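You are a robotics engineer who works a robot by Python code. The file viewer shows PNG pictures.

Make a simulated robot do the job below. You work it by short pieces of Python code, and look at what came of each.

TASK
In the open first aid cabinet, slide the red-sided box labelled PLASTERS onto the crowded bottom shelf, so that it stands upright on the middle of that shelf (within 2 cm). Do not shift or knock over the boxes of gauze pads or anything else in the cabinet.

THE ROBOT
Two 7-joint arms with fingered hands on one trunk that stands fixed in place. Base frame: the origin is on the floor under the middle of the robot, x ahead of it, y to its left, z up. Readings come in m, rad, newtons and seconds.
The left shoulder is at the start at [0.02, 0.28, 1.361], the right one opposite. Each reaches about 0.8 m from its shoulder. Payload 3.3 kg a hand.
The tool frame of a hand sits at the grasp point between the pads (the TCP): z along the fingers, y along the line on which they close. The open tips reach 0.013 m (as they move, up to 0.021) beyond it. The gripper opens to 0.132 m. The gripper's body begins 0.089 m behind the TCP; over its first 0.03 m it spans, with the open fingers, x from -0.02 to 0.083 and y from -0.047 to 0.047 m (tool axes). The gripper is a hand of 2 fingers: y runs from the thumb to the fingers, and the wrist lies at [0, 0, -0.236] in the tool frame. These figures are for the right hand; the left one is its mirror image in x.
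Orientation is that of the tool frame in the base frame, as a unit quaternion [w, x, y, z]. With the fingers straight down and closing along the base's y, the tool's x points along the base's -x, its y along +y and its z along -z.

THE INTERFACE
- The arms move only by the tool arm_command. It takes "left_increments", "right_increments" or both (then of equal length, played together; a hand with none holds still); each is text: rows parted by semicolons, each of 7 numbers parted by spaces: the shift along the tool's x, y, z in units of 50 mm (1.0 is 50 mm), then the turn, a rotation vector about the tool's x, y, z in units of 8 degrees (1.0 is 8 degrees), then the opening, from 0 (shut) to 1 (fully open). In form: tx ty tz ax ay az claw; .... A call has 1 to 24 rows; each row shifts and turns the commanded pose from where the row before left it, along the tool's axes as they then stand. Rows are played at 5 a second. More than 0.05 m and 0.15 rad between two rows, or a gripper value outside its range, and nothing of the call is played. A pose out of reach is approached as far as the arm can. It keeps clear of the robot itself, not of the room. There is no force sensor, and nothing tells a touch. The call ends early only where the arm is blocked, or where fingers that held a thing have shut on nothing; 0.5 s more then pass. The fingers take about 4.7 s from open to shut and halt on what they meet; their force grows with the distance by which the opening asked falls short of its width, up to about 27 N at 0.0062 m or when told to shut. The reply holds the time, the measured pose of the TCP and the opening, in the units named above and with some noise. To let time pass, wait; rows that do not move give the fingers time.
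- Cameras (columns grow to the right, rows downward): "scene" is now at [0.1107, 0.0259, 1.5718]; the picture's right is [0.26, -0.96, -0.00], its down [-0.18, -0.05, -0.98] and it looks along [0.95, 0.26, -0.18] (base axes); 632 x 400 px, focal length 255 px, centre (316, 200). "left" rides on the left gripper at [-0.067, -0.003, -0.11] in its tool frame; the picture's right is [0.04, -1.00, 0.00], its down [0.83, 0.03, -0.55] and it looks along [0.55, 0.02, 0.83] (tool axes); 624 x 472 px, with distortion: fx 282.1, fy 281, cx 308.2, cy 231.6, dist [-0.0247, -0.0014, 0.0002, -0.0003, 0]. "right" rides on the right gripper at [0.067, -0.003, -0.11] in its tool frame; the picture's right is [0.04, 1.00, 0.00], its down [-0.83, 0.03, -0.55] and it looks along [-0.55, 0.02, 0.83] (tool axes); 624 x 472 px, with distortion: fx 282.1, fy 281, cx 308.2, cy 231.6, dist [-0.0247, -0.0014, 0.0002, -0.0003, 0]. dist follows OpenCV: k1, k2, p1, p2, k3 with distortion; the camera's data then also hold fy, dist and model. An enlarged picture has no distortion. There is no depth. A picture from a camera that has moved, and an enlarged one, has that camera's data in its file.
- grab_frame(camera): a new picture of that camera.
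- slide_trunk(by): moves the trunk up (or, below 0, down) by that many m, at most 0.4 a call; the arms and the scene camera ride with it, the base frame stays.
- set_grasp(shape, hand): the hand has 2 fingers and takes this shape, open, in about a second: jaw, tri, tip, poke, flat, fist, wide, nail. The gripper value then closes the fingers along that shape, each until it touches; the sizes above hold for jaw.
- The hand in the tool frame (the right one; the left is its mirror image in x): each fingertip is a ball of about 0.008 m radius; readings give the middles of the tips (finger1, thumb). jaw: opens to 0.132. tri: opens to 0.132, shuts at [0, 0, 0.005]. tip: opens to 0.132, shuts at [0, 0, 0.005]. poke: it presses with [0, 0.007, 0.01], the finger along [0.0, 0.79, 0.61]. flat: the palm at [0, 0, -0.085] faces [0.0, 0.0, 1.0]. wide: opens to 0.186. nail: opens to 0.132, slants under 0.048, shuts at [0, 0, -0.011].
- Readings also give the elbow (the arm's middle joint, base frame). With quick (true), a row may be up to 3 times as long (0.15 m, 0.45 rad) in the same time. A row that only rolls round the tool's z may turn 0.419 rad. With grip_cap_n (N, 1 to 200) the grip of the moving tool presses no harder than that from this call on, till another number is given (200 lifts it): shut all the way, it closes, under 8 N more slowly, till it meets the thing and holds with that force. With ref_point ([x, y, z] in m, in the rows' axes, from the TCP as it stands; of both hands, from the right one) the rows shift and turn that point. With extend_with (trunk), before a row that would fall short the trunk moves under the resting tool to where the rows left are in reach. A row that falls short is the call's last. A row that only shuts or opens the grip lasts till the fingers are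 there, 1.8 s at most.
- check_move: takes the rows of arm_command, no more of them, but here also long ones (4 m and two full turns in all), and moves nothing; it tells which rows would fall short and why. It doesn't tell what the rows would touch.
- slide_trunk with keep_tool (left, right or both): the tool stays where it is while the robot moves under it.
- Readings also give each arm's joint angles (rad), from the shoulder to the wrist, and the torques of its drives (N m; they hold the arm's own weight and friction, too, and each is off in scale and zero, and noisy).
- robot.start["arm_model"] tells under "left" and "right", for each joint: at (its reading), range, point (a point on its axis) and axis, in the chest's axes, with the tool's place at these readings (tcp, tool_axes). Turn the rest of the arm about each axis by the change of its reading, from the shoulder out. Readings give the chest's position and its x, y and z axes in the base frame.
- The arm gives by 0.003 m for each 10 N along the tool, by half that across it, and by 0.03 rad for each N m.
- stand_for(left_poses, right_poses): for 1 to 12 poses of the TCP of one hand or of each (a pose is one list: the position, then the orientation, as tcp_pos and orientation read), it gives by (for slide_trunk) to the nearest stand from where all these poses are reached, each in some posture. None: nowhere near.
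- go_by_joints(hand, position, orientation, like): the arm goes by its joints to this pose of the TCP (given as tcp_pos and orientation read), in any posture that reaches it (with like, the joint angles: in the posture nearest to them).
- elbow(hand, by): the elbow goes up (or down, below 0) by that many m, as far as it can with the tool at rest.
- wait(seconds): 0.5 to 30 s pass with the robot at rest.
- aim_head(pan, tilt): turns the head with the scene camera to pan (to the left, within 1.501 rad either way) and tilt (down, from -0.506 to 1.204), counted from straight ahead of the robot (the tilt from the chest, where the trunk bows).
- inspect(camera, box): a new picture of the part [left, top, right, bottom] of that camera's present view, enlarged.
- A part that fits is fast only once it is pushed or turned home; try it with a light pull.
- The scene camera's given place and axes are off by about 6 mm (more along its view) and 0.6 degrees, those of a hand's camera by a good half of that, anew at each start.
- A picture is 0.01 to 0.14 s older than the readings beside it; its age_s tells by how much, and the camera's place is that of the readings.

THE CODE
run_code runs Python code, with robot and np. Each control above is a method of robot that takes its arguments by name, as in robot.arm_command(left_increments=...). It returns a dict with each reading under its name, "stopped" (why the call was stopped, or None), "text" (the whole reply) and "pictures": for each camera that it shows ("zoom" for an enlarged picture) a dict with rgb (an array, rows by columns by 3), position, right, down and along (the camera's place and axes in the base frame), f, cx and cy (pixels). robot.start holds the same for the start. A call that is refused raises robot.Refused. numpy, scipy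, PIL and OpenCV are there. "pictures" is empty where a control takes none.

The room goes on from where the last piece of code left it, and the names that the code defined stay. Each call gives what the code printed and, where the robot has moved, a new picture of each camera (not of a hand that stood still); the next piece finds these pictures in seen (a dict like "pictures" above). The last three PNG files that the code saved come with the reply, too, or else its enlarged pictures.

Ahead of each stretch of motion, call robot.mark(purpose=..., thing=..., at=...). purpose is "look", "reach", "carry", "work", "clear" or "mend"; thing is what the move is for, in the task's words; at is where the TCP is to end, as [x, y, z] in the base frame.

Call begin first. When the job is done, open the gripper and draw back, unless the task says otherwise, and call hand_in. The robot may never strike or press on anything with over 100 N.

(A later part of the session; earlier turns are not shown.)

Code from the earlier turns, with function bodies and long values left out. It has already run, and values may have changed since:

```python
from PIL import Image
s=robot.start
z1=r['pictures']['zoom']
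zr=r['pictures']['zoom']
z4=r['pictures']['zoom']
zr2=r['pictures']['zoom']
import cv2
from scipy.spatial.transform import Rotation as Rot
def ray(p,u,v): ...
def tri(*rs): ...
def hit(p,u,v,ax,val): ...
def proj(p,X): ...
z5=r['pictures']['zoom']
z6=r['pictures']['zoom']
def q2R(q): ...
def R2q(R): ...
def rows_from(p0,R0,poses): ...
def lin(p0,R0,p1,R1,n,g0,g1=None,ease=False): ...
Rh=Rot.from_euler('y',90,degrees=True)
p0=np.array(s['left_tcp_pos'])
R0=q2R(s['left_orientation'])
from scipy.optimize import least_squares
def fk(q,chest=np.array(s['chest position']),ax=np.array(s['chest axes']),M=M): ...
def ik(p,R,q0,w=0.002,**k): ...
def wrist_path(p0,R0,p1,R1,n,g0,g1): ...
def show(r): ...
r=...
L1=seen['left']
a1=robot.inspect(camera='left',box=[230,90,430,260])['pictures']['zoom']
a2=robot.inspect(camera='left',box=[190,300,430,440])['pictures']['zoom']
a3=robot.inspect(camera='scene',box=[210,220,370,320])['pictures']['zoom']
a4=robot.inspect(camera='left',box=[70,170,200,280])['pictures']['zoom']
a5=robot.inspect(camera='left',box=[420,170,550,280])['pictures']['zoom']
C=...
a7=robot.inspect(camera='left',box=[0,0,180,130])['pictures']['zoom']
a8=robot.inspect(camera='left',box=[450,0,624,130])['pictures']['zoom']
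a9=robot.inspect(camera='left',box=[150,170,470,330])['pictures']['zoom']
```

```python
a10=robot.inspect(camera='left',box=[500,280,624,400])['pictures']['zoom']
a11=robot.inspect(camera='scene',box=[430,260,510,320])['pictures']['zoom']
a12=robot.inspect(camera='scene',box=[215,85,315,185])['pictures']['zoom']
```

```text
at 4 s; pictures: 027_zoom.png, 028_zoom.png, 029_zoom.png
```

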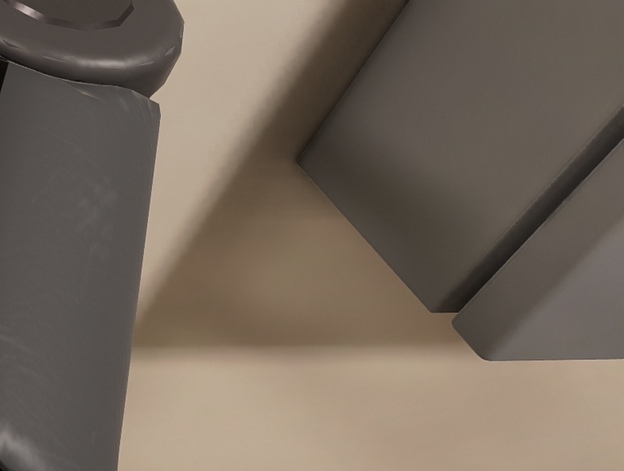

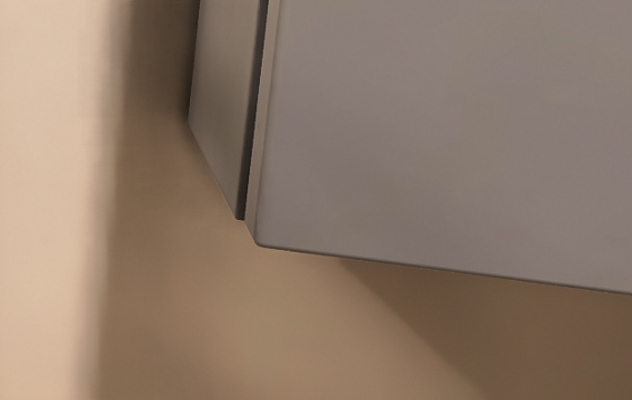

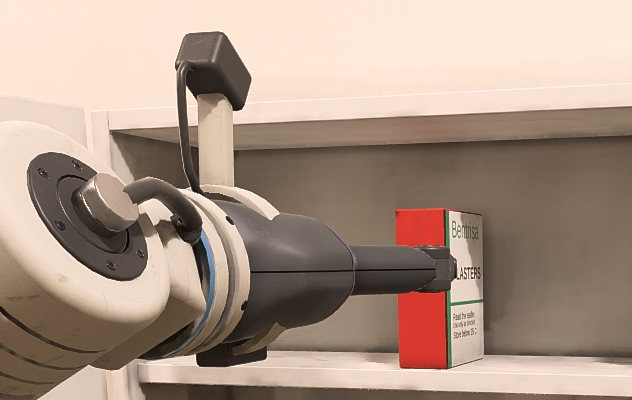

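```python
init=dict(yaw=0,xf=.645,xs=.65,xb=.75,yL=.405,yR=.092,z0=1.218,z1=1.367,z2=1.513,z3=1.65,th=.011,
 bx=.66,by=.231,byaw=0,bw=.028,bd=.07,bh=.09)
def cab(v,x,y,z):
    c,s_=np.cos(v['yaw']),np.sin(v['yaw']);dx,dy=x-.7,y-.25
    return np.array([.7+c*dx-s_*dy,.25+s_*dx+c*dy,z])
def bxp(v,i,j,k):
    c,s_=np.cos(v['byaw']),np.sin(v['byaw']);dx,dy=i*v['bd'],j*v['bw']/2
    return np.array([v['bx']+c*dx-s_*dy,v['by']+s_*dx+c*dy,v['z2']+k*v['bh']])
OBS=[]
def add(name,fn,*obs):
    for o in obs: OBS.append((name,fn,*o))
def free(name,x0,*obs,z=None,xy=None):
    n=xy or name
    if not xy: init[n+'x'],init[n+'y']=x0[0],x0[1]
    if z is None: init[name+'z']=x0[2];z=name+'z'
    elif z not in init: init[z]=x0[2]
    add(name,lambda v:np.array([v[n+'x'],v[n+'y'],v[z]]),*obs)
S,L,Rr='S','L','R'
add('FBL',lambda v:bxp(v,0,1,0),(L,a1,250,420),(S,z6,213,341))
add('FBR',lambda v:bxp(v,0,-1,0),(L,a1,353,417),(S,z6,301,343))
add('FTL',lambda v:bxp(v,0,1,1),(L,a1,234,101),(S,z6,205,54))
add('FTR',lambda v:bxp(v,0,-1,1),(L,a1,365,95),(S,z6,294,53))
add('BTR',lambda v:bxp(v,1,-1,1),(L,a1,337,41),(S,z6,363,63))
add('BTL',lambda v:bxp(v,1,1,1),(L,a1,241,45))
add('BBR',lambda v:bxp(v,1,-1,0),(S,z6,366,324))
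K=lambda a,b,c,d=0:(lambda v:cab(v,v[a],v[b],v[c]-d*v['th']))
add('tFL',K('xs','yL','z2'),(L,a4,139,353),(S,z5,72,300))
add('tFLu',K('xs','yL','z2',1),(L,a4,165,401),(S,z5,73,317))
add('tFR',K('xs','yR','z2'),(L,a5,446,303))
add('tFRu',K('xs','yR','z2',1),(L,a5,428,352))
add('tBL',K('xb','yL','z2'),(L,a4,393,108),(S,z5,151,288))
add('tBR',K('xb','yR','z2'),(L,a5,196,67))
add('cBL',K('xb','yL','z3'),(L,a7,361,199),(S,z5,140,113))
add('cBR',K('xb','yR','z3'),(L,a8,170,137))
add('cFR',K('xf','yR','z3'),(L,a8,620,87),(S,z5,551,72))
add('cFL',K('xf','yL','z3'),(S,z5,47,95),(S,a12,109,130))
add('mFL',K('xs','yL','z1'),(S,a3,58,56))
add('bFL',K('xf','yL','z0'),(S,a3,65,270))
add('bFR',K('xf','yR','z0'),(S,a3,562,348),(S,z4,408,335))
free('gLL',[.66,.37,0],(L,a2,93,351),(S,a3,137,266),z='z0')
free('gLR',[.66,.30,0],(L,a2,226,350),(S,a3,235,283),z='z0')
free('gLLt',[.66,.37,1.32],(L,a2,50,253),(S,a3,127,129),z='zg',xy='gLL')
free('gLRt',[.66,.37,1.32],(L,a2,207,252),(S,a3,229,138),z='zg',xy='gLR')
free('gRL',[.66,.19,0],(L,a2,439,344),(S,a3,403,305),(S,z4,193,276),(Rr,zr,500,96),z='z0')
free('gRLt',[.66,.19,0],(L,a2,451,244),(S,a3,401,160),z='zg',xy='gRL')
free('gRR',[.66,.12,0],(S,z4,348,298),(Rr,zr,368,93),z='z0')
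free('gRRt',[.66,.12,0],(S,z4,352,96),(Rr,zr,533,301),z='zg',xy='gRR')
free('spot',[.69,.29,0],(L,a2,250,290),(S,a3,269,261),z='z0')
free('spot2',[.69,.18,0],(L,a2,474,133),(S,a3,427,71),z='z1')
free('bBR',[.66,.26,0],(L,a2,285,186),(S,a3,284,72),z='z1')
free('bBL',[.66,.31,0],(L,a2,170,192),(S,a3,211,67),z='z1')
free('key',[.69,-.15,1.256],(L,a10,486,361),(S,a11,258,246),(Rr,zr2,508,243))
free('key2',[.76,-.15,1.256],(L,a10,298,161),(S,a11,189,122))
free('key3',[.7,-.15,1.256],(L,a10,432,312),(S,a11,236,219))
tip1=p0+R0.apply(s['left_fingertips'][0]);tip2=p0+R0.apply(s['left_fingertips'][1])
print(proj(z1,tip1),proj(z1,tip2))
pp=np.array(r['left_tcp_pos']);RR=q2R(r['left_orientation'])
print([proj(a9,pp+RR.apply(t)) for t in r['left_fingertips']],[proj(a12,pp+RR.apply(t)) for t in r['left_fingertips']],proj(a12,L1['position']))
def corr(p,e):
    B=np.array([p['right'],p['down'],p['along']]).T
    B2=B@Rot.from_rotvec(e[3:6]).as_matrix()
    q={k:v for k,v in p.items() if k!='rgb'}
    q['position']=p['position']+B@e[:3];q['right'],q['down'],q['along']=B2.T
    q['f']=p['f']*(1+e[6])
    if 'fy' in p:q['fy']=p['fy']*(1+e[6])
    return q
def solve(fs=0.002,verbose=True):
    names=list(init);cams=['S','L','R']
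    sig={'S':[.005,.005,.01,.008,.008,.008,fs],'L':[.003,.003,.004,.005,.005,.005,fs],'R':[.003,.003,.004,.005,.005,.005,fs]}
    def f(x):
        v=dict(zip(names,x));E=dict(zip(cams,x[len(names):].reshape(3,7)));res=[]
        for n,fn,c,p,u,w in OBS:
            res+=list((proj(corr(p,E[c]),fn(v))-[u,w])/p['f']/0.0015)
        for c in cams:res+=list(E[c]/sig[c])
        return np.array(res)
    o=least_squares(f,np.r_[[init[n] for n in names],np.zeros(21)],x_scale=0.01,loss='soft_l1',f_scale=2)
    sd=np.sqrt(np.diag(np.linalg.inv(o.jac.T@o.jac)))
    v=dict(zip(names,o.x));E=dict(zip(cams,o.x[len(names):].reshape(3,7)))
    if verbose:
        print('cost',o.cost,len(o.fun)-len(o.x));print(', '.join(f'{n} {v[n]:.4f}±{sd[i]:.4f}' for i,n in enumerate(names)));print(E)
        for i,ob in enumerate(OBS):
            e=o.fun[2*i:2*i+2]
            if np.abs(e).max()>1.5:print('  ',ob[0],ob[2],e)
    return v,E
V,E=solve()
```

```text
[ 40.3639 353.8114] [205.5744 384.4366]
[array([135.2331, 176.5913]), array([496.8264, 163.1239])] [array([290.5056, 279.6162]), array([451.7183, 279.7897])] [248.2281 107.8228]
cost 18.67131999330139 87
yaw -0.0049±0.0043, xf 0.6517±0.0039, xs 0.6608±0.0039, xb 0.7648±0.0046, yL 0.4179±0.0041, yR 0.0842±0.0025, z0 1.2117±0.0042, z1 1.3600±0.0033, z2 1.5090±0.0028, z3 1.6463±0.0027, th 0.0116±0.0004, bx 0.6672±0.0040, by 0.2315±0.0029, byaw -0.0049±0.0057, bw 0.0295±0.0004, bd 0.0712±0.0016, bh 0.0893±0.0008, gLLx 0.6692±0.0040, gLLy 0.3747±0.0037, gLRx 0.6683±0.0040, gLRy 0.3011±0.0033, zg 1.3101±0.0036, gRLx 0.6696±0.0040, gRLy 0.1867±0.0027, gRRx 0.6701±0.0040, gRRy 0.1134±0.0025, spotx 0.6999±0.0042, spoty 0.2908±0.0033, spot2x 0.6923±0.0041, spot2y 0.1764±0.0027, bBRx 0.6681±0.0040, bBRy 0.2614±0.0031, bBLx 0.6665±0.0040, bBLy 0.3104±0.0033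, keyx 0.6907±0.0044, keyy -0.1494±0.0026, keyz 1.2517±0.0038, key2x 0.7798±0.0051, key2y -0.1483±0.0031, key2z 1.2503±0.0041, key3x 0.7106±0.0046, key3y -0.1478±0.0029, key3z 1.2499±0.0040
{'S': array([ 0.0036,  0.0034,  0.0047, -0.0049,  0.0008,  0.0044, -0.0001]), 'L': array([-0.0006, -0.0019, -0.0045,  0.002 , -0.0017,  0.0042, -0.0003]), 'R': array([ 0.0006, -0.0005,  0.0028, -0.001 , -0.0012, -0.0005,  0.0003])}
   tFR L [ 2.0377 -0.8431]
   gLRt S [0.0866 2.2491]
at 4 s; pictures: none, as the robot has not moved
```

```python
def cur(r): return np.array(r['left_tcp_pos']),q2R(r['left_orientation'])
p,R=cur(r)
gr=np.array([0.698,0.232,1.561])
P=[]
for a,b,g in zip([.1,.26,.45,.64,.8,.92,1],[.25,.6,.9,1,1,1,1],np.linspace(.55,.42,7)):
    P.append((np.array([p[0]+(gr[0]-p[0])*a,*(p[1:]+(gr[1:]-p[1:])*b)]),Rh,g))
robot.mark(purpose='reach',thing='red-sided box labelled PLASTERS',at=gr.tolist())
r=robot.arm_command(left_increments=rows_from(p,R,P));show(r)
```

```text
stopped None
clock 6.5
left_tcp_pos [0.6978, 0.2308, 1.5615]
left_orientation [0.708, -0.002, 0.706, -0.001]
left_grip_width 0.0552
left_fingertips [[-0.0004, 0.0354, 0.0041], [-0.0004, -0.0366, 0.0036]]
left_joint angles [2.354, 0.368, -2.089, 1.225, -0.564, -0.45, -2.314]
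left_joint torques [12.93, -0.41, 4.07, -3.04, 1.12, -0.61, 0.0]
left_elbow [0.2307, 0.3604, 1.5507]
chest position [0.0047, -0.0006, 1.3594]
right_tcp_pos [0.3573, -0.2801, 1.3587]
at 6 s; pictures: scene, left
```

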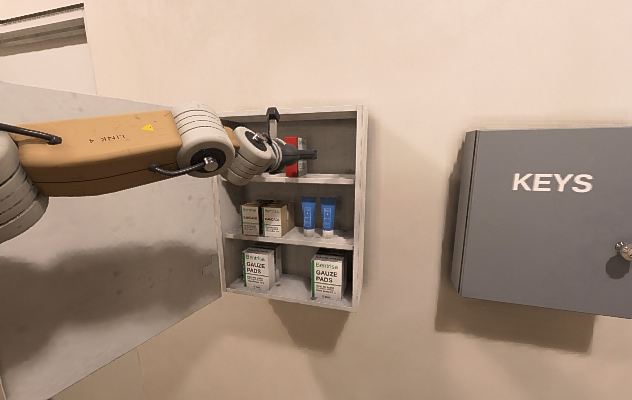

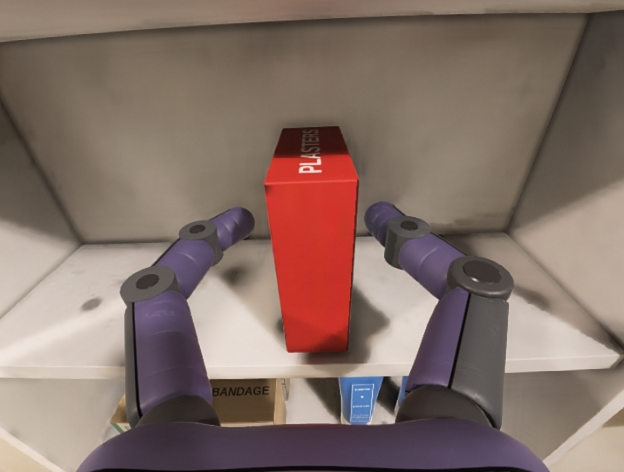

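```python
L2=seen['left'];rg=r
b1=robot.inspect(camera='left',box=[200,115,430,365])['pictures']['zoom']
b2=robot.inspect(camera='scene',box=[245,100,345,190])['pictures']['zoom']
for n,a in dict(FBL=(0,1,0),FBR=(0,-1,0),FTL=(0,1,1),FTR=(0,-1,1),BTL=(1,1,1),BTR=(1,-1,1)).items(): print(n,proj(corr(b1,E['L']),bxp(V,*a)))
for k in [('xb','yL','z2'),('xb','yR','z2'),('xb','yR','z3'),('xs','yR','z2')]: print(k,proj(corr(L2,E['L']),K(*k)(V)))
```

```text
FBL [256.4444 445.969 ]
FBR [369.3339 443.7011]
FTL [210.9523 130.0485]
FTR [386.6545 123.6049]
BTL [247.6119  27.2444]
BTR [352.5126  22.8413]
('xb', 'yL', 'z2') [ 82.1167 245.5313]
('xb', 'yR', 'z2') [504.3955 232.4256]
('xb', 'yR', 'z3') [588.7919  12.6953]
('xs', 'yR', 'z2') [626.4945 353.5009]
at 6 s; pictures: 032_zoom.png, 033_zoom.png
```

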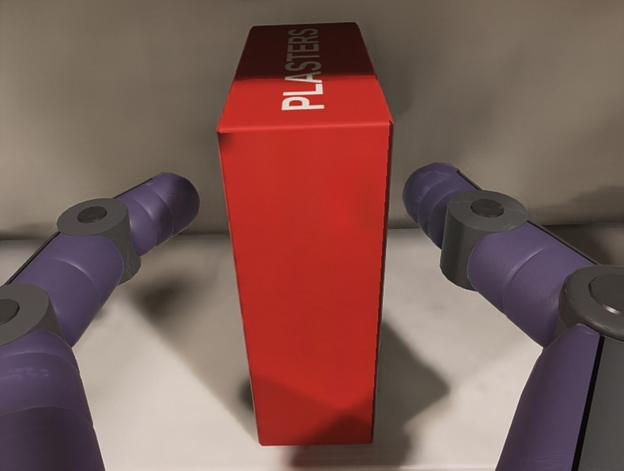

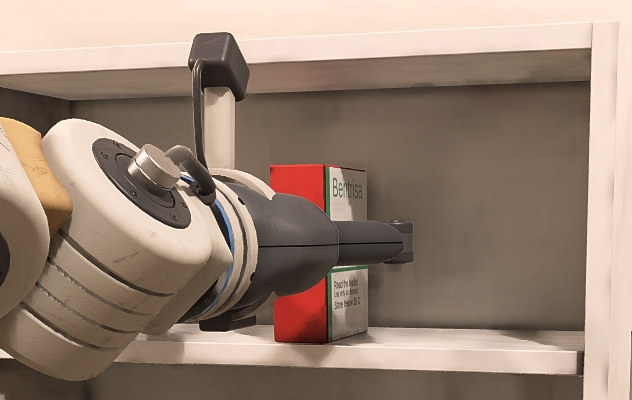

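```python
r=robot.arm_command(left_increments='0 0 0 0 0 0 0',grip_cap_n=12);show(r)
```

```text
stopped None
clock 8.4
left_tcp_pos [0.6978, 0.2308, 1.5616]
left_orientation [0.708, -0.002, 0.706, 0.0]
left_grip_width 0.0283
left_fingertips [[-0.0005, 0.019, 0.0047], [0.0006, -0.0215, 0.0044]]
left_joint angles [2.354, 0.368, -2.089, 1.225, -0.564, -0.45, -2.314]
left_joint torques [12.65, -0.55, 4.01, -3.21, 1.04, -0.52, 0.04]
left_elbow [0.2307, 0.3604, 1.5507]
chest position [0.0048, -0.0006, 1.3594]
right_tcp_pos [0.3575, -0.2801, 1.3586]
at 8 s; pictures: scene, left
```

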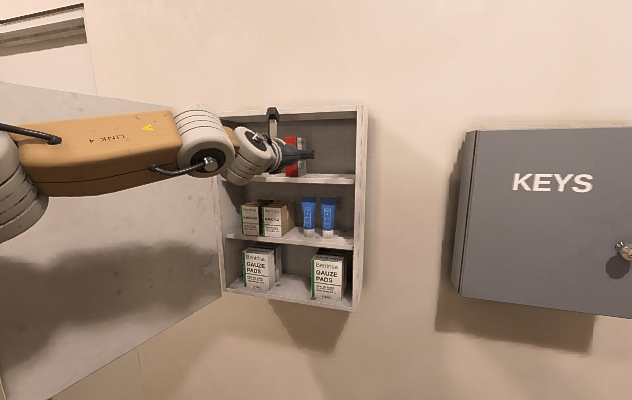

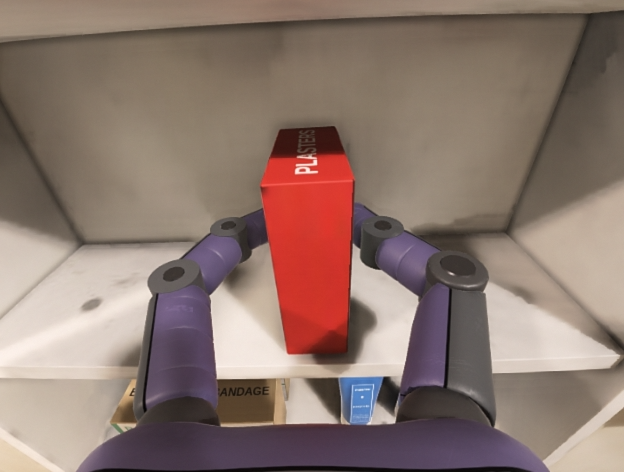

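```python
L3=seen['left'];rg=r
p,R=cur(r)
for uv in [(147,277),(175,276),(488,272),(457,270),(210,226),(403,227),(138,400),(492,400)]:
    print(uv,hit(corr(L3,E['L']),*uv,2,p[2]+0.012)-p)
pts=[(0.698,0.231,1.567),(0.694,0.231,1.572),(0.68,0.231,1.574),(0.658,0.234,1.574),(0.634,0.238,1.574),(0.611,0.243,1.574),(0.595,0.246,1.574),(0.588,0.247,1.574)]
Rg=R
P=[(np.array(q),Rg,0) for q in pts]
robot.mark(purpose='carry',thing='red-sided box labelled PLASTERS',at=[0.703,0.247,1.264])
r=robot.arm_command(left_increments=rows_from(p,R,P));show(r)
```

```text
(147, 277) [-0.0448  0.0541  0.012 ]
(175, 276) [-0.0447  0.0448  0.012 ]
(488, 272) [-0.0475 -0.054   0.012 ]
(457, 270) [-0.046  -0.0449  0.012 ]
(210, 226) [-0.0144  0.0422  0.012 ]
(403, 227) [-0.0202 -0.0352  0.012 ]
(138, 400) [-0.0835  0.0374  0.012 ]
(492, 400) [-0.085  -0.0352  0.012 ]
stopped None
clock 10.5
left_tcp_pos [0.5876, 0.2483, 1.5749]
left_orientation [0.708, -0.003, 0.706, -0.001]
left_grip_width 0.0283
left_fingertips [[-0.0005, 0.019, 0.0047], [0.0006, -0.0215, 0.0044]]
left_joint angles [2.604, 0.586, -2.03, 1.749, -0.86, -0.569, -2.077]
left_joint torques [9.57, -2.33, 4.22, -3.44, 0.66, -0.62, 0.03]
left_elbow [0.1642, 0.4186, 1.5764]
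chest position [0.0055, -0.0002, 1.3605]
right_tcp_pos [0.3579, -0.2797, 1.3589]
at 10 s; pictures: scene, left
```

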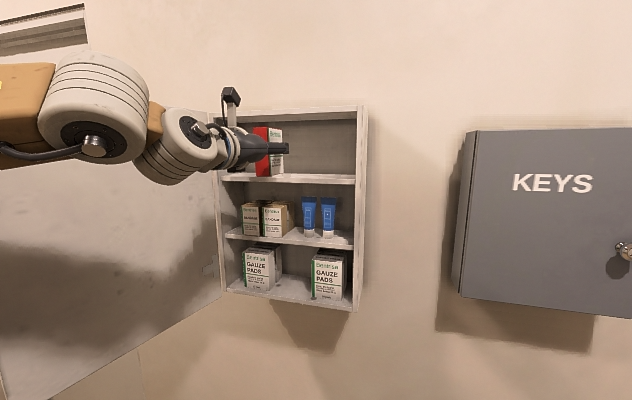

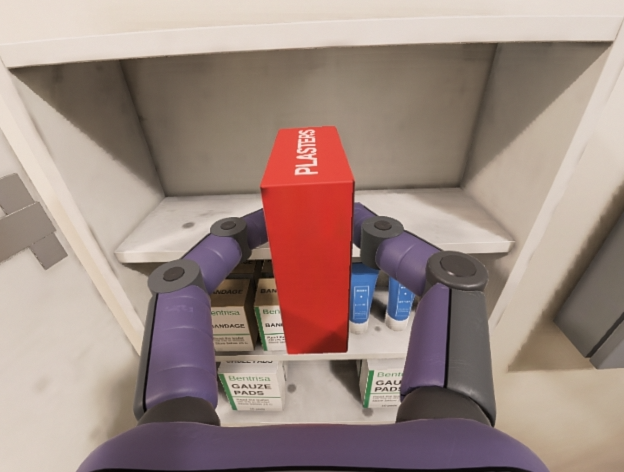

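```python
L4=seen['left'];r4=r
c1=robot.inspect(camera='left',box=[200,340,420,430])['pictures']['zoom']
r=robot.slide_trunk(by=-0.30);show(r)
```

```text
stopped None
clock 14.7
left_tcp_pos [0.588, 0.2493, 1.2757]
left_orientation [0.707, 0.001, 0.707, 0.001]
left_grip_width 0.0283
left_fingertips [[-0.0005, 0.019, 0.0047], [0.0006, -0.0215, 0.0044]]
left_joint angles [2.393, 0.668, -1.497, 1.763, -1.178, -0.703, -2.222]
left_joint torques [9.44, -1.77, 4.23, -1.96, 0.97, -0.7, 0.04]
left_elbow [0.2156, 0.4394, 1.2237]
chest position [0.0212, 0.0008, 1.0595]
right_tcp_pos [0.3568, -0.28, 1.0606]
at 15 s; pictures: scene, right, left, 038_zoom.png
```

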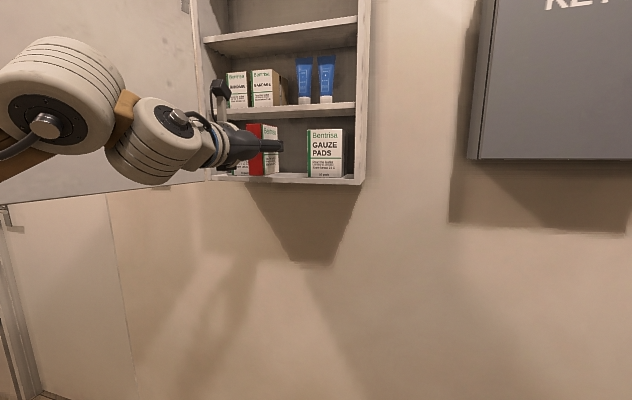

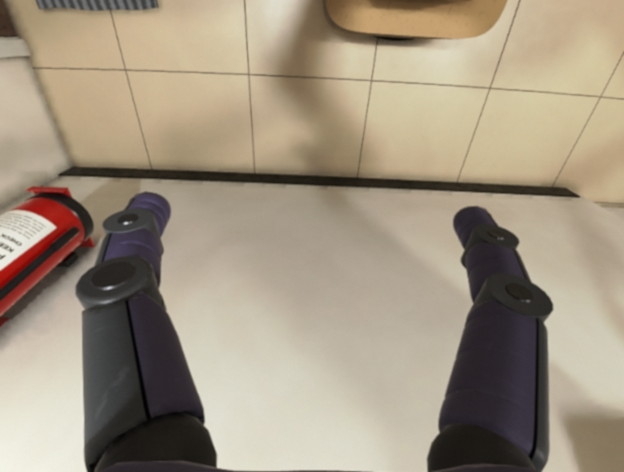

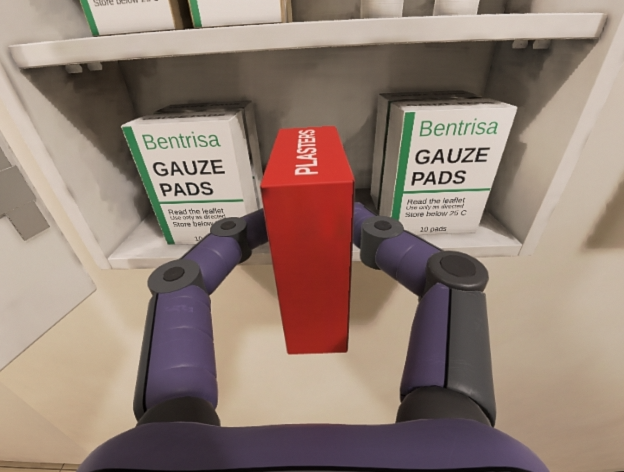

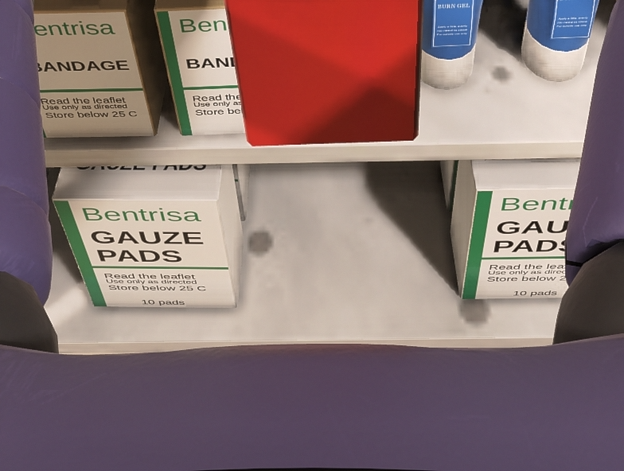

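```python
L5=seen['left'];S5=seen['scene'];r5=r
d1=robot.inspect(camera='left',box=[80,85,300,280])['pictures']['zoom']
d2=robot.inspect(camera='left',box=[340,80,560,275])['pictures']['zoom']
d3=robot.inspect(camera='scene',box=[205,85,375,195])['pictures']['zoom']
for n,z in [('gLL','z0'),('gLL','zg'),('gLR','zg'),('gRL','zg'),('gRR','zg'),('gRR','z0')]:
    X=[V[n+'x'],V[n+'y'],V[z]];print(n,z,proj(corr(d1 if n[1]=='L' else d2,E['L']),X))
print(proj(corr(d1,E['L']),K('xf','yL','z0')(V)),proj(corr(d2,E['L']),K('xf','yR','z0')(V)))
```

```text
gLL z0 [259.4678 388.1661]
gLL zg [145.0449 107.044 ]
gLR zg [402.9015  94.645 ]
gRL zg [189.3044  86.7661]
gRR zg [457.548  72.779]
gRR z0 [358.4231 370.3076]
[114.5639 421.8311] [475.6314 398.9444]
at 15 s; pictures: 041_zoom.png, 042_zoom.png, 043_zoom.png
```

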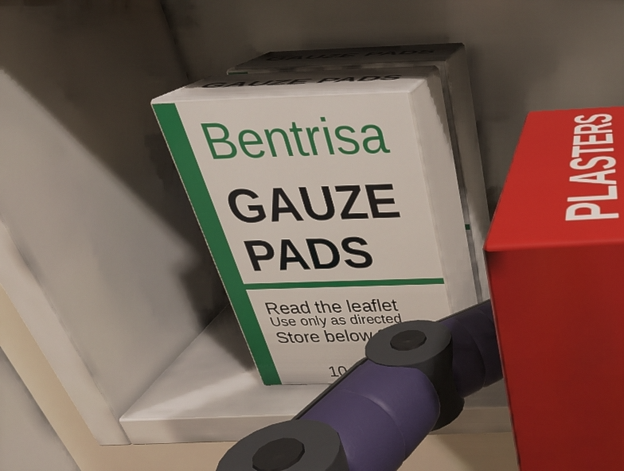

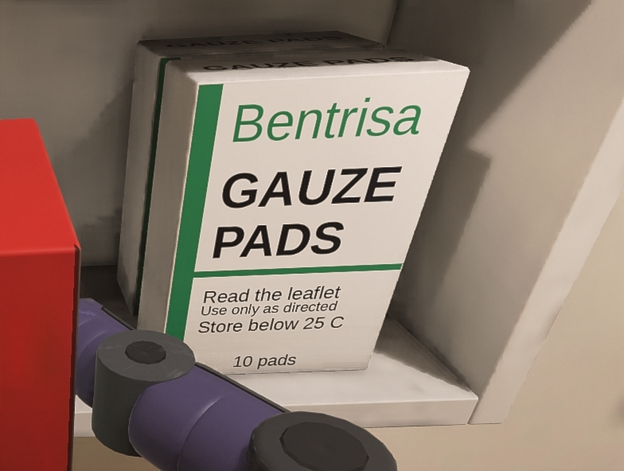

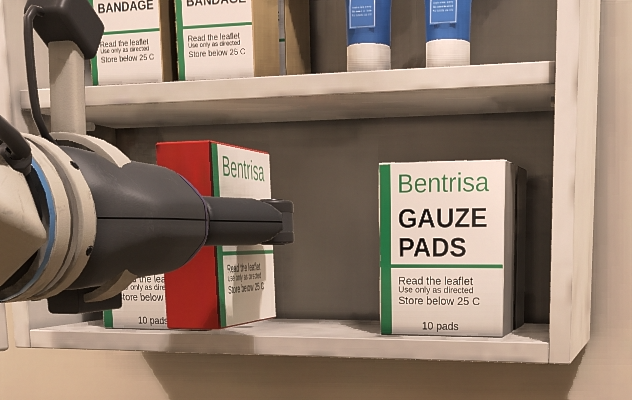

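```python
G=lambda n,z:(lambda v:np.array([v[n+'x'],v[n+'y'],v[z]]))
add('gLL',G('gLL','z0'),(L,d1,264,385),(L,c1,93,307),(S,d3,104,328))
add('gLR',G('gLR','z0'),(L,c1,236,307))
add('gLLt',G('gLL','zg'),(L,d1,150,102),(L,c1,52,200))
add('gLRt',G('gLR','zg'),(L,d1,409,93),(L,c1,219,199))
add('gRLt',G('gRL','zg'),(L,d2,197,84),(L,c1,477,190),(S,d3,378,163))
add('gRL',G('gRL','z0'),(L,c1,462,299),(S,d3,381,335))
add('gRRt',G('gRR','zg'),(L,d2,470,68),(S,d3,505,160))
add('gRR',G('gRR','z0'),(L,d2,366,369),(S,d3,502,337))
add('spot',G('spot','z0'),(L,c1,260,242))
add('bFL',K('xf','yL','z0'),(L,d1,119,420),(S,d3,30,331))
add('bFR',K('xf','yR','z0'),(L,d2,479,398),(S,d3,549,343))
add('mFL',K('xs','yL','z1'),(L,L5,8,46))
add('mFR',K('xs','yR','z1'),(L,L5,607,13))
for n,a,uv in [('FBL',(0,1,0),(259,446)),('FBR',(0,-1,0),(372,444)),('FTL',(0,1,1),(216,130)),('FTR',(0,-1,1),(393,122)),('BTL',(1,1,1),(251,26)),('BTR',(1,-1,1),(356,22))]:
    add(n,lambda v,a=a:bxp(v,*a),(L,b1,*uv))
V0,E0=V,E
V,E=solve()
cL=lambda p:corr(p,E['L'])
print('direct',hit(cL(d1),409,93,0,V['gLRx']),hit(cL(d2),197,84,0,V['gRLx']),hit(cL(d1),119,420,0,V['xf']),hit(cL(d2),479,398,0,V['xf']))
print('rear boxes',hit(cL(d1),464,42,2,V['zg']),hit(cL(d1),435,66,2,V['zg']),hit(cL(d2),137,40,2,V['zg']),hit(cL(d2),168,59,2,V['zg']))
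p,R=cur(r)
for uv in [(147,277),(175,276),(488,272),(457,270),(210,226),(403,227),(382,225)]:
    print(uv,[hit(cL(L5),*uv,2,p[2]+h)-p for h in (0.012,0.014)])
print('knuckle',tri(ray(cL(L5),382,225),ray(corr(d3,E['S']),276,200))[0]-p, hit(corr(d3,E['S']),280,200,1,p[1]-.03)-p,hit(corr(d3,E['S']),280,244,1,p[1]-.03)-p)
print('box low corners',hit(corr(d3,E['S']),220,329,1,p[1]-.0148),hit(corr(d3,E['S']),276,317,1,p[1]-.0148),'top',hit(corr(d3,E['S']),211,140,1,p[1]-.0148),hit(corr(d3,E['S']),270,152,1,p[1]-.0148))
```

```text
cost 89.85883198394001 147
yaw -0.0068±0.0020, xf 0.6524±0.0030, xs 0.6608±0.0030, xb 0.7648±0.0030, yL 0.4155±0.0023, yR 0.0824±0.0022, z0 1.2098±0.0026, z1 1.3585±0.0025, z2 1.5070±0.0026, z3 1.6444±0.0026, th 0.0117±0.0003, bx 0.6673±0.0030, by 0.2305±0.0022, byaw -0.0102±0.0027, bw 0.0296±0.0001, bd 0.0720±0.0007, bh 0.0891±0.0003, gLLx 0.6709±0.0030, gLLy 0.3726±0.0022, gLRx 0.6693±0.0030, gLRy 0.2989±0.0022, zg 1.3086±0.0025, gRLx 0.6700±0.0030, gRLy 0.1845±0.0022, gRRx 0.6691±0.0029, gRRy 0.1101±0.0022, spotx 0.7011±0.0030, spoty 0.2888±0.0023, spot2x 0.6918±0.0030, spot2y 0.1748±0.0023, bBRx 0.6680±0.0030, bBRy 0.2598±0.0023, bBLx 0.6666±0.0030, bBLy 0.3087±0.0023, keyx 0.6890±0.0032, keyy -0.1516±0.0022, keyz 1.2505±0.0027, key2x 0.7778±0.0034, key2y -0.1507±0.0025, key2z 1.2492±0.0029, key3x 0.7087±0.0032, key3y -0.1499±0.0024, key3z 1.2488±0.0028
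{'S': array([ 0.0033,  0.0033,  0.0045, -0.0076,  0.0046,  0.0045,  0.0001]), 'L': array([-0.001 ,  0.0001, -0.0029,  0.003 ,  0.0047,  0.0052, -0.0012]), 'R': array([-0.0002, -0.0013,  0.0039,  0.0003, -0.0028,  0.0007,  0.0006])}
   tFLu L [ 1.6878 -0.3018]
   tFR L [ 3.6007 -1.1436]
   tBL L [1.8345 0.6376]
   cBL L [ 0.9913 -2.8435]
   cFR L [0.8121 1.6204]
   gLR L [ 1.761  -0.2658]
   gLLt L [ 1.0374 -2.6762]
   gLRt L [ 0.2026 -2.2639]
   gLRt S [0.4273 1.911 ]
   gRLt L [ 1.9015 -1.9837]
   gRR R [-1.6587 -0.4409]
   gLL L [-1.5678  0.4944]
   gLRt L [-1.1952 -2.4071]
   gRLt L [-2.7579 -0.1993]
   gRLt L [0.8933 2.0117]
   gRL L [0.0804 2.5071]
   gRRt L [-1.4284  3.0426]
   gRR L [-0.4496  1.8746]
   gRR S [ 1.5869 -0.2307]
   spot L [-0.1347  1.9865]
   bFL L [-1.999   0.3528]
   bFL S [ 0.1683 -1.9777]
   bFR L [-3.2728 -0.7908]
   mFL L [-3.5143 -0.6987]
   mFR L [-1.578   1.1883]
direct [0.6693 0.2988 1.308 ] [0.67   0.1838 1.3086] [0.6524 0.4141 1.2108] [0.6524 0.0804 1.2085]
rear boxes [0.7547 0.2971 1.3086] [0.7056 0.2986 1.3086] [0.758  0.1813 1.3086] [0.7118 0.1811 1.3086]
(147, 277) [array([-0.0466,  0.0503,  0.012 ]), array([-0.0488,  0.0484,  0.014 ])]
(175, 276) [array([-0.0465,  0.0412,  0.012 ]), array([-0.0488,  0.0396,  0.014 ])]
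(488, 272) [array([-0.0502, -0.0552,  0.012 ]), array([-0.0524, -0.0534,  0.014 ])]
(457, 270) [array([-0.0488, -0.0464,  0.012 ]), array([-0.051 , -0.0449,  0.014 ])]
(210, 226) [array([-0.017 ,  0.0384,  0.012 ]), array([-0.0203,  0.037 ,  0.014 ])]
(403, 227) [array([-0.0236, -0.0371,  0.012 ]), array([-0.0266, -0.036 ,  0.014 ])]
(382, 225) [array([-0.0216, -0.0296,  0.012 ]), array([-0.0247, -0.0287,  0.014 ])]
knuckle [-0.0084 -0.0355  0.0066] [ 0.0163 -0.03    0.0101] [ 0.0145 -0.03   -0.0126]
box low corners [0.5594 0.2345 1.2219] [0.6295 0.2345 1.2221] top [0.5586 0.2345 1.3122] [0.6285 0.2345 1.3125]
at 15 s; pictures: none, as the robot has not moved
```

```python
p,R=cur(r)
pts=[(0.594,0.2475,1.2745),(0.605,0.2455,1.2725),(0.619,0.245,1.271),(0.634,0.245,1.270),(0.649,0.245,1.2695),(0.663,0.245,1.269),(0.676,0.245,1.2685),(0.687,0.245,1.268),(0.695,0.245,1.2675),(0.700,0.245,1.267),(0.703,0.245,1.2665)]
rows=rows_from(p,R,[(np.array(q),Rh,0) for q in pts])
c=robot.check_move(left_increments=rows);print(c['text'])
if 'fall short' not in c['text']:
    robot.mark(purpose='carry',thing='red-sided box labelled PLASTERS',at=[0.703,0.245,1.264])
    r=robot.arm_command(left_increments=rows);show(r)
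    e1=robot.inspect(camera='scene',box=[225,105,355,195])['pictures']['zoom']
```

```text
every row is in reach
left fingertips at the last pose, as now bent (base frame): [[0.707, 0.263, 1.266], [0.707, 0.222, 1.266]]
stopped None
clock 17.6
left_tcp_pos [0.7028, 0.2434, 1.2661]
left_orientation [0.707, -0.002, 0.707, -0.001]
left_grip_width 0.0255
left_fingertips [[0.0008, 0.02, 0.0057], [0.0, -0.0207, 0.0043]]
left_joint angles [2.234, 0.499, -1.62, 1.258, -0.696, -0.604, -2.644]
left_joint torques [12.73, -0.57, 4.99, -0.98, 1.46, -0.45, 0.05]
left_elbow [0.2615, 0.3957, 1.2048]
chest position [0.0202, 0.0001, 1.058]
right_tcp_pos [0.3577, -0.2815, 1.0591]
at 18 s; pictures: scene, left, 046_zoom.png
```

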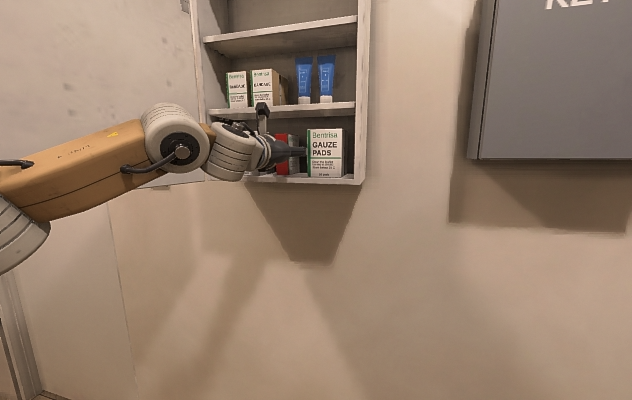

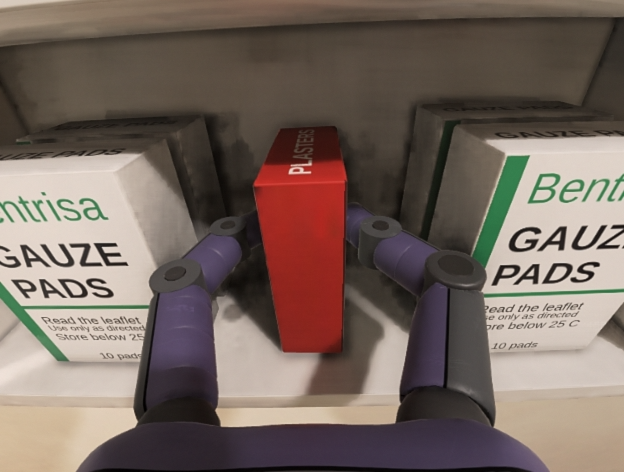

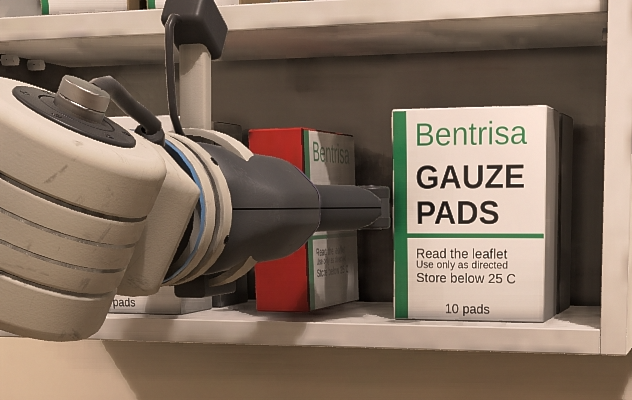

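```python
L6=seen['left'];S6=seen['scene'];r6=r
e2=robot.inspect(camera='left',box=[200,115,430,365])['pictures']['zoom']
e3=robot.inspect(camera='scene',box=[205,85,375,195])['pictures']['zoom']
im=cv2.resize(np.ascontiguousarray(L6['rgb']),None,fx=2,fy=2,interpolation=cv2.INTER_CUBIC)
for n in ('gLL','gLR','gRL','gRR'):
    for z in ('z0','zg'):
        u=proj(cL(L6),G(n,z)(V));print(n,z,u);cv2.circle(im,tuple(int(x) for x in u*2),4,(0,0,255),1)
Image.fromarray(im).save('a.png');Image.fromarray(e2['rgb']).save('b.png')
Image.fromarray(np.vstack([d3['rgb'],e3['rgb']])).save('c.png')
```

```text
gLL z0 [ 57.6197 357.4706]
gLL zg [-99.3337 174.013 ]
gLR z0 [199.5714 358.5873]
gLR zg [114.75   162.6956]
gRL z0 [435.3477 350.3622]
gRL zg [507.2113 146.3837]
gRR z0 [586.8275 344.9936]
gRR zg [741.9242 143.5728]
at 18 s; pictures: a.png, b.png, c.png
```

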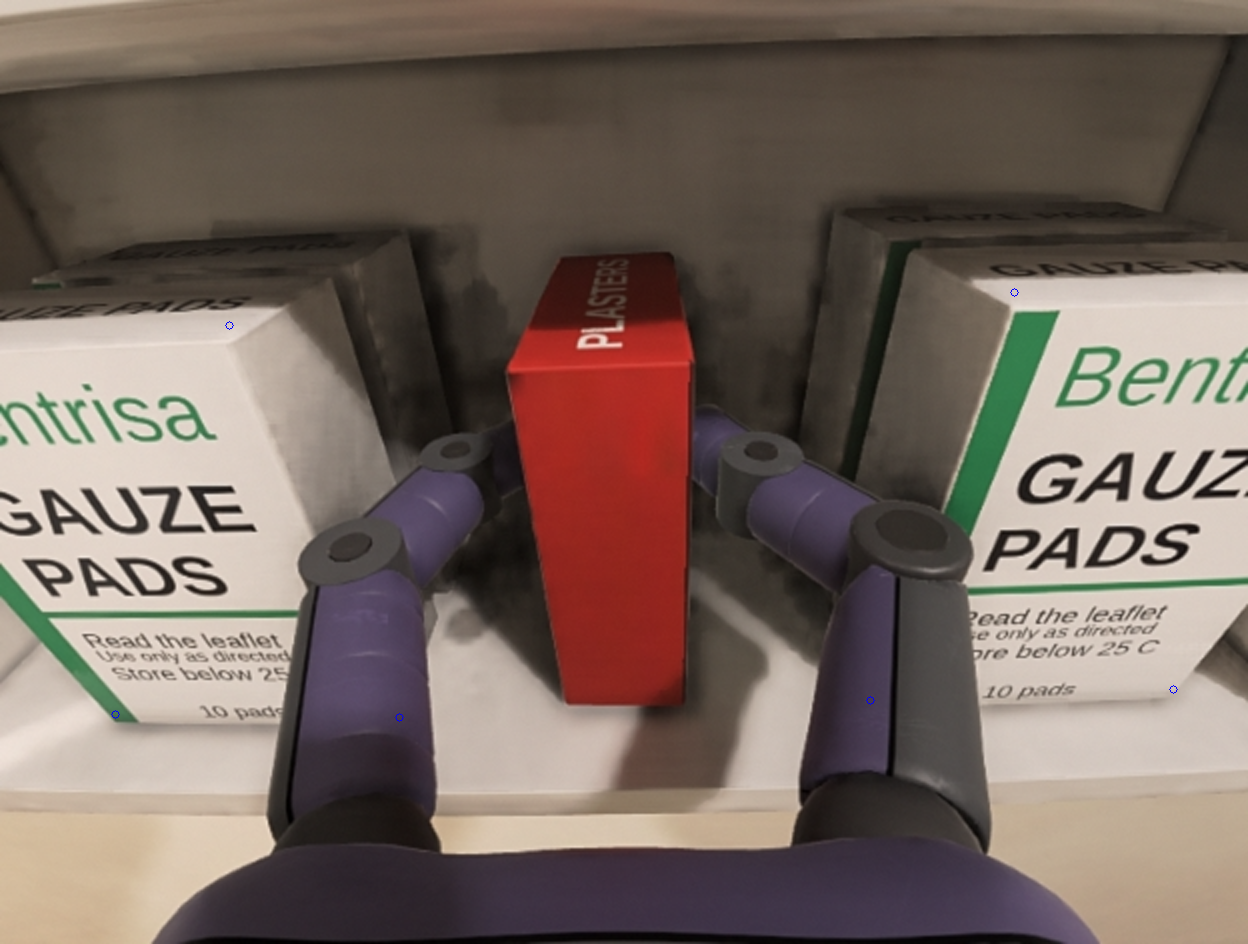

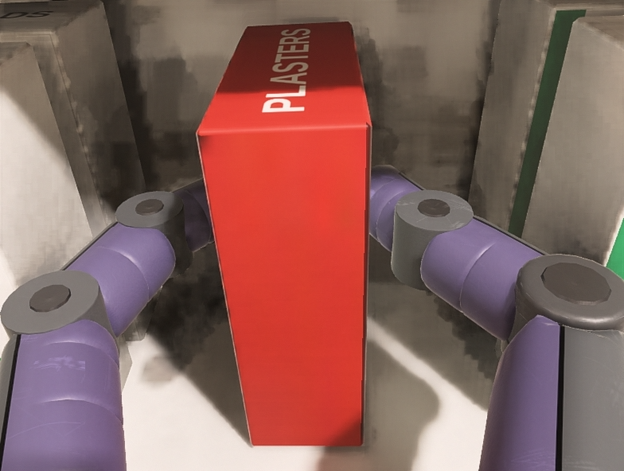

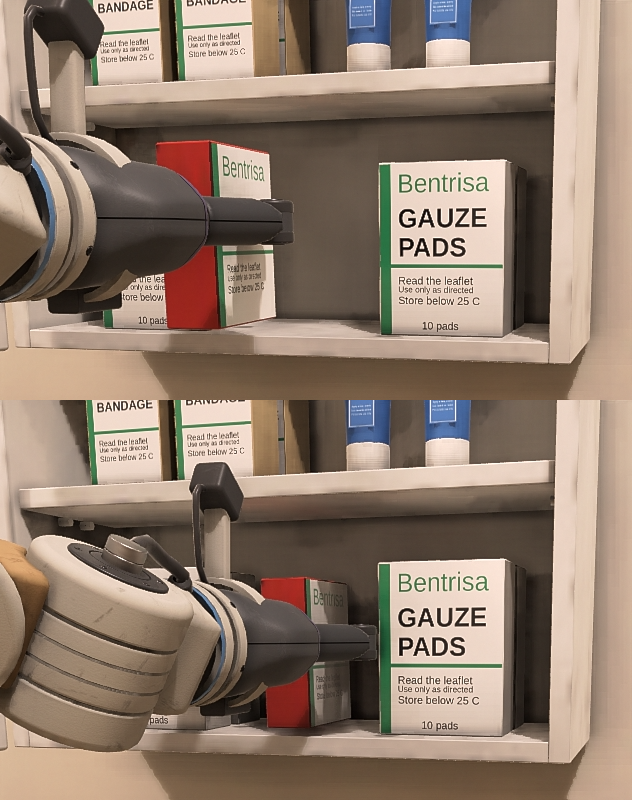

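```python
cS=lambda p:corr(p,E['S'])
print('FBL',tri(ray(cL(e2),252,445),ray(cS(e1),257,311)))
print('FBR',tri(ray(cL(e2),363,445),ray(cS(e1),309,312)))
print('FTL',tri(ray(cL(e2),196,133),ray(cS(e1),248,130)))
print('FTR',tri(ray(cL(e2),371,123),ray(cS(e1),303,128)))
print('gRR',tri(ray(cL(L6),582,349),ray(cS(e1),544,322)),'gRLt',tri(ray(cL(L6),506,155.5),ray(cS(e1),391,110)))
print(hit(cS(e1),257,311,0,.673),hit(cS(e1),309,312,0,.673),hit(cS(e1),359,299,0,.744),hit(cS(e1),394,319,0,.670),hit(cS(e1),544,322,0,.669),hit(cS(e1),300,321,0,.6524))
Image.fromarray(robot.inspect(camera='scene',box=[262,150,322,188])['pictures']['zoom']['rgb']).save('a.png')
```

```text
FBL (array([0.6707, 0.2578, 1.2117]), [0.0002, 0.0002])
FBR (array([0.6697, 0.2293, 1.2118]), [0.0001, 0.0001])
FTL (array([0.6686, 0.2587, 1.3002]), [0.0005, 0.0005])
FTR (array([0.6698, 0.2303, 1.3004]), [0.0006, 0.0006])
gRR (array([0.6685, 0.1115, 1.2088]), [0.0011, 0.0011]) gRLt (array([0.668 , 0.1851, 1.3073]), [0.0007, 0.0007])
[0.673  0.2586 1.2115] [0.673  0.2305 1.2115] [0.744  0.2279 1.2122] [0.67   0.1851 1.2093] [0.669  0.1109 1.2096] [0.6524 0.2272 1.2092]
at 18 s; pictures: a.png
```

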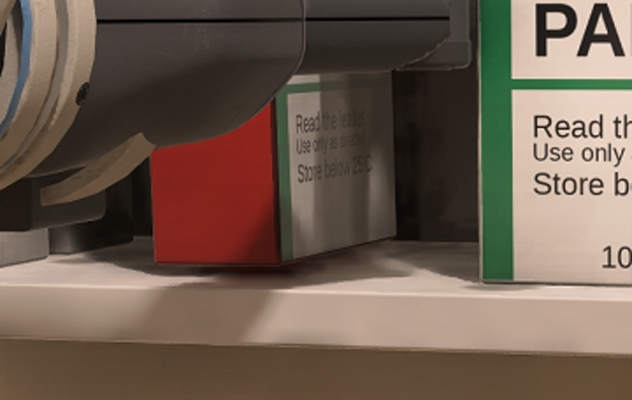

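```python
r=robot.arm_command(left_increments='0.034 0.012 0.01 0 0 0 0; 0.026 0.004 0 0 0 0 0');show(r)
robot.mark(purpose='clear',thing='red-sided box labelled PLASTERS',at=[0.57,0.244,1.27])
r=robot.arm_command(left_increments='0 0 0 0 0 0 0.31');show(r)
f1=robot.inspect(camera='scene',box=[225,105,355,195])['pictures']['zoom']
```

```text
stopped None
clock 18.3
left_tcp_pos [0.7033, 0.2441, 1.2644]
left_orientation [0.707, -0.003, 0.707, -0.001]
left_grip_width 0.0255
left_fingertips [[0.0008, 0.02, 0.0057], [0.0, -0.0207, 0.0043]]
left_joint angles [2.231, 0.504, -1.621, 1.267, -0.689, -0.609, -2.644]
left_joint torques [12.27, -0.88, 4.61, -1.45, 1.28, -0.31, 0.01]
left_elbow [0.2598, 0.3994, 1.2047]
chest position [0.0202, 0.0001, 1.058]
right_tcp_pos [0.3578, -0.2815, 1.059]
stopped None
clock 19.5
left_tcp_pos [0.7032, 0.2441, 1.2644]
left_orientation [0.707, -0.002, 0.707, -0.001]
left_grip_width 0.0408
left_fingertips [[0.0005, 0.0295, 0.0056], [-0.0005, -0.0299, 0.0048]]
left_joint angles [2.231, 0.504, -1.621, 1.267, -0.689, -0.609, -2.644]
left_joint torques [12.95, -0.96, 4.78, -1.51, 1.3, -0.38, 0.02]
left_elbow [0.2598, 0.3994, 1.2047]
chest position [0.0202, 0.0001, 1.058]
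right_tcp_pos [0.3578, -0.2815, 1.059]
at 20 s; pictures: scene, left, 053_zoom.png
```

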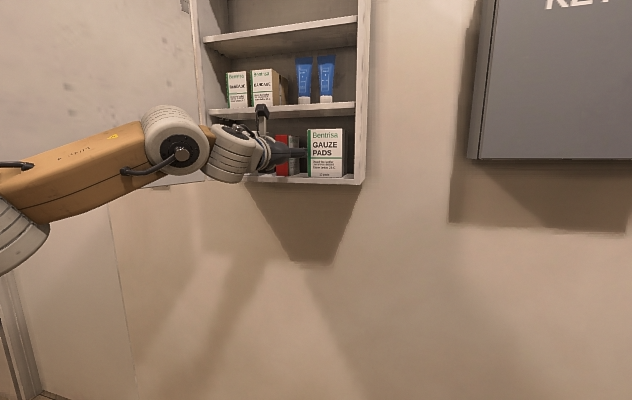

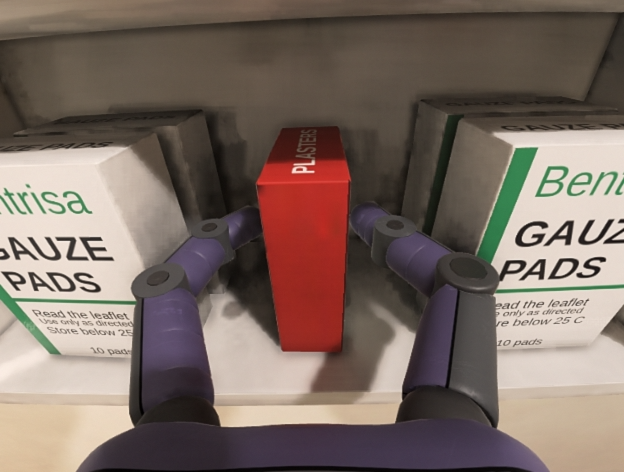

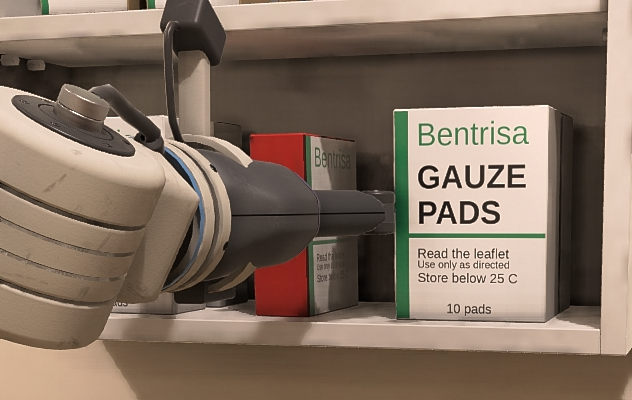

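```python
L7=seen['left'];S7=seen['scene'];r7=r
def shift(A,B,box):
    l,t,rr,b=box
    a=cv2.cvtColor(np.ascontiguousarray(A),cv2.COLOR_RGB2GRAY).astype(np.float32);c=cv2.cvtColor(np.ascontiguousarray(B),cv2.COLOR_RGB2GRAY).astype(np.float32)
    W=np.array([[1,0,l],[0,1,t]],np.float32)
    try:
        cc,W=cv2.findTransformECC(a[t:b,l:rr].copy(),c,W,cv2.MOTION_TRANSLATION,(3,200,1e-6),None,5)
    except Exception as e: return None
    return W[:,2]-[l,t],round(cc,3)
for n,b in dict(gauzeR=(400,115,540,315),side=(585,280,630,360),shelf=(380,0,620,50),pegs=(0,40,60,80),rear=(552,105,580,200)).items(): print(n,shift(e1['rgb'],f1['rgb'],b))
f2=robot.inspect(camera='left',box=[100,90,540,370])['pictures']['zoom']
Image.fromarray(np.vstack([L6['rgb'],L7['rgb']])).resize((936,1416),Image.LANCZOS).save('a.png')
Image.fromarray(f2['rgb']).resize((1248,942),Image.LANCZOS).save('b.png')
Image.fromarray(np.vstack([e1['rgb'],f1['rgb']])).resize((948,1200),Image.LANCZOS).save('c.png')
```

```text
gauzeR (array([ 1.6117, -0.0362]), 0.996)
side (array([-0.0338, -0.0272]), 1.0)
shelf (array([-0.0286, -0.0083]), 1.0)
pegs (array([-0.0196,  0.3072]), 0.92)
rear (array([ 0.7991, -0.4885]), 0.989)
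at 20 s; pictures: a.png, b.png, c.png
```

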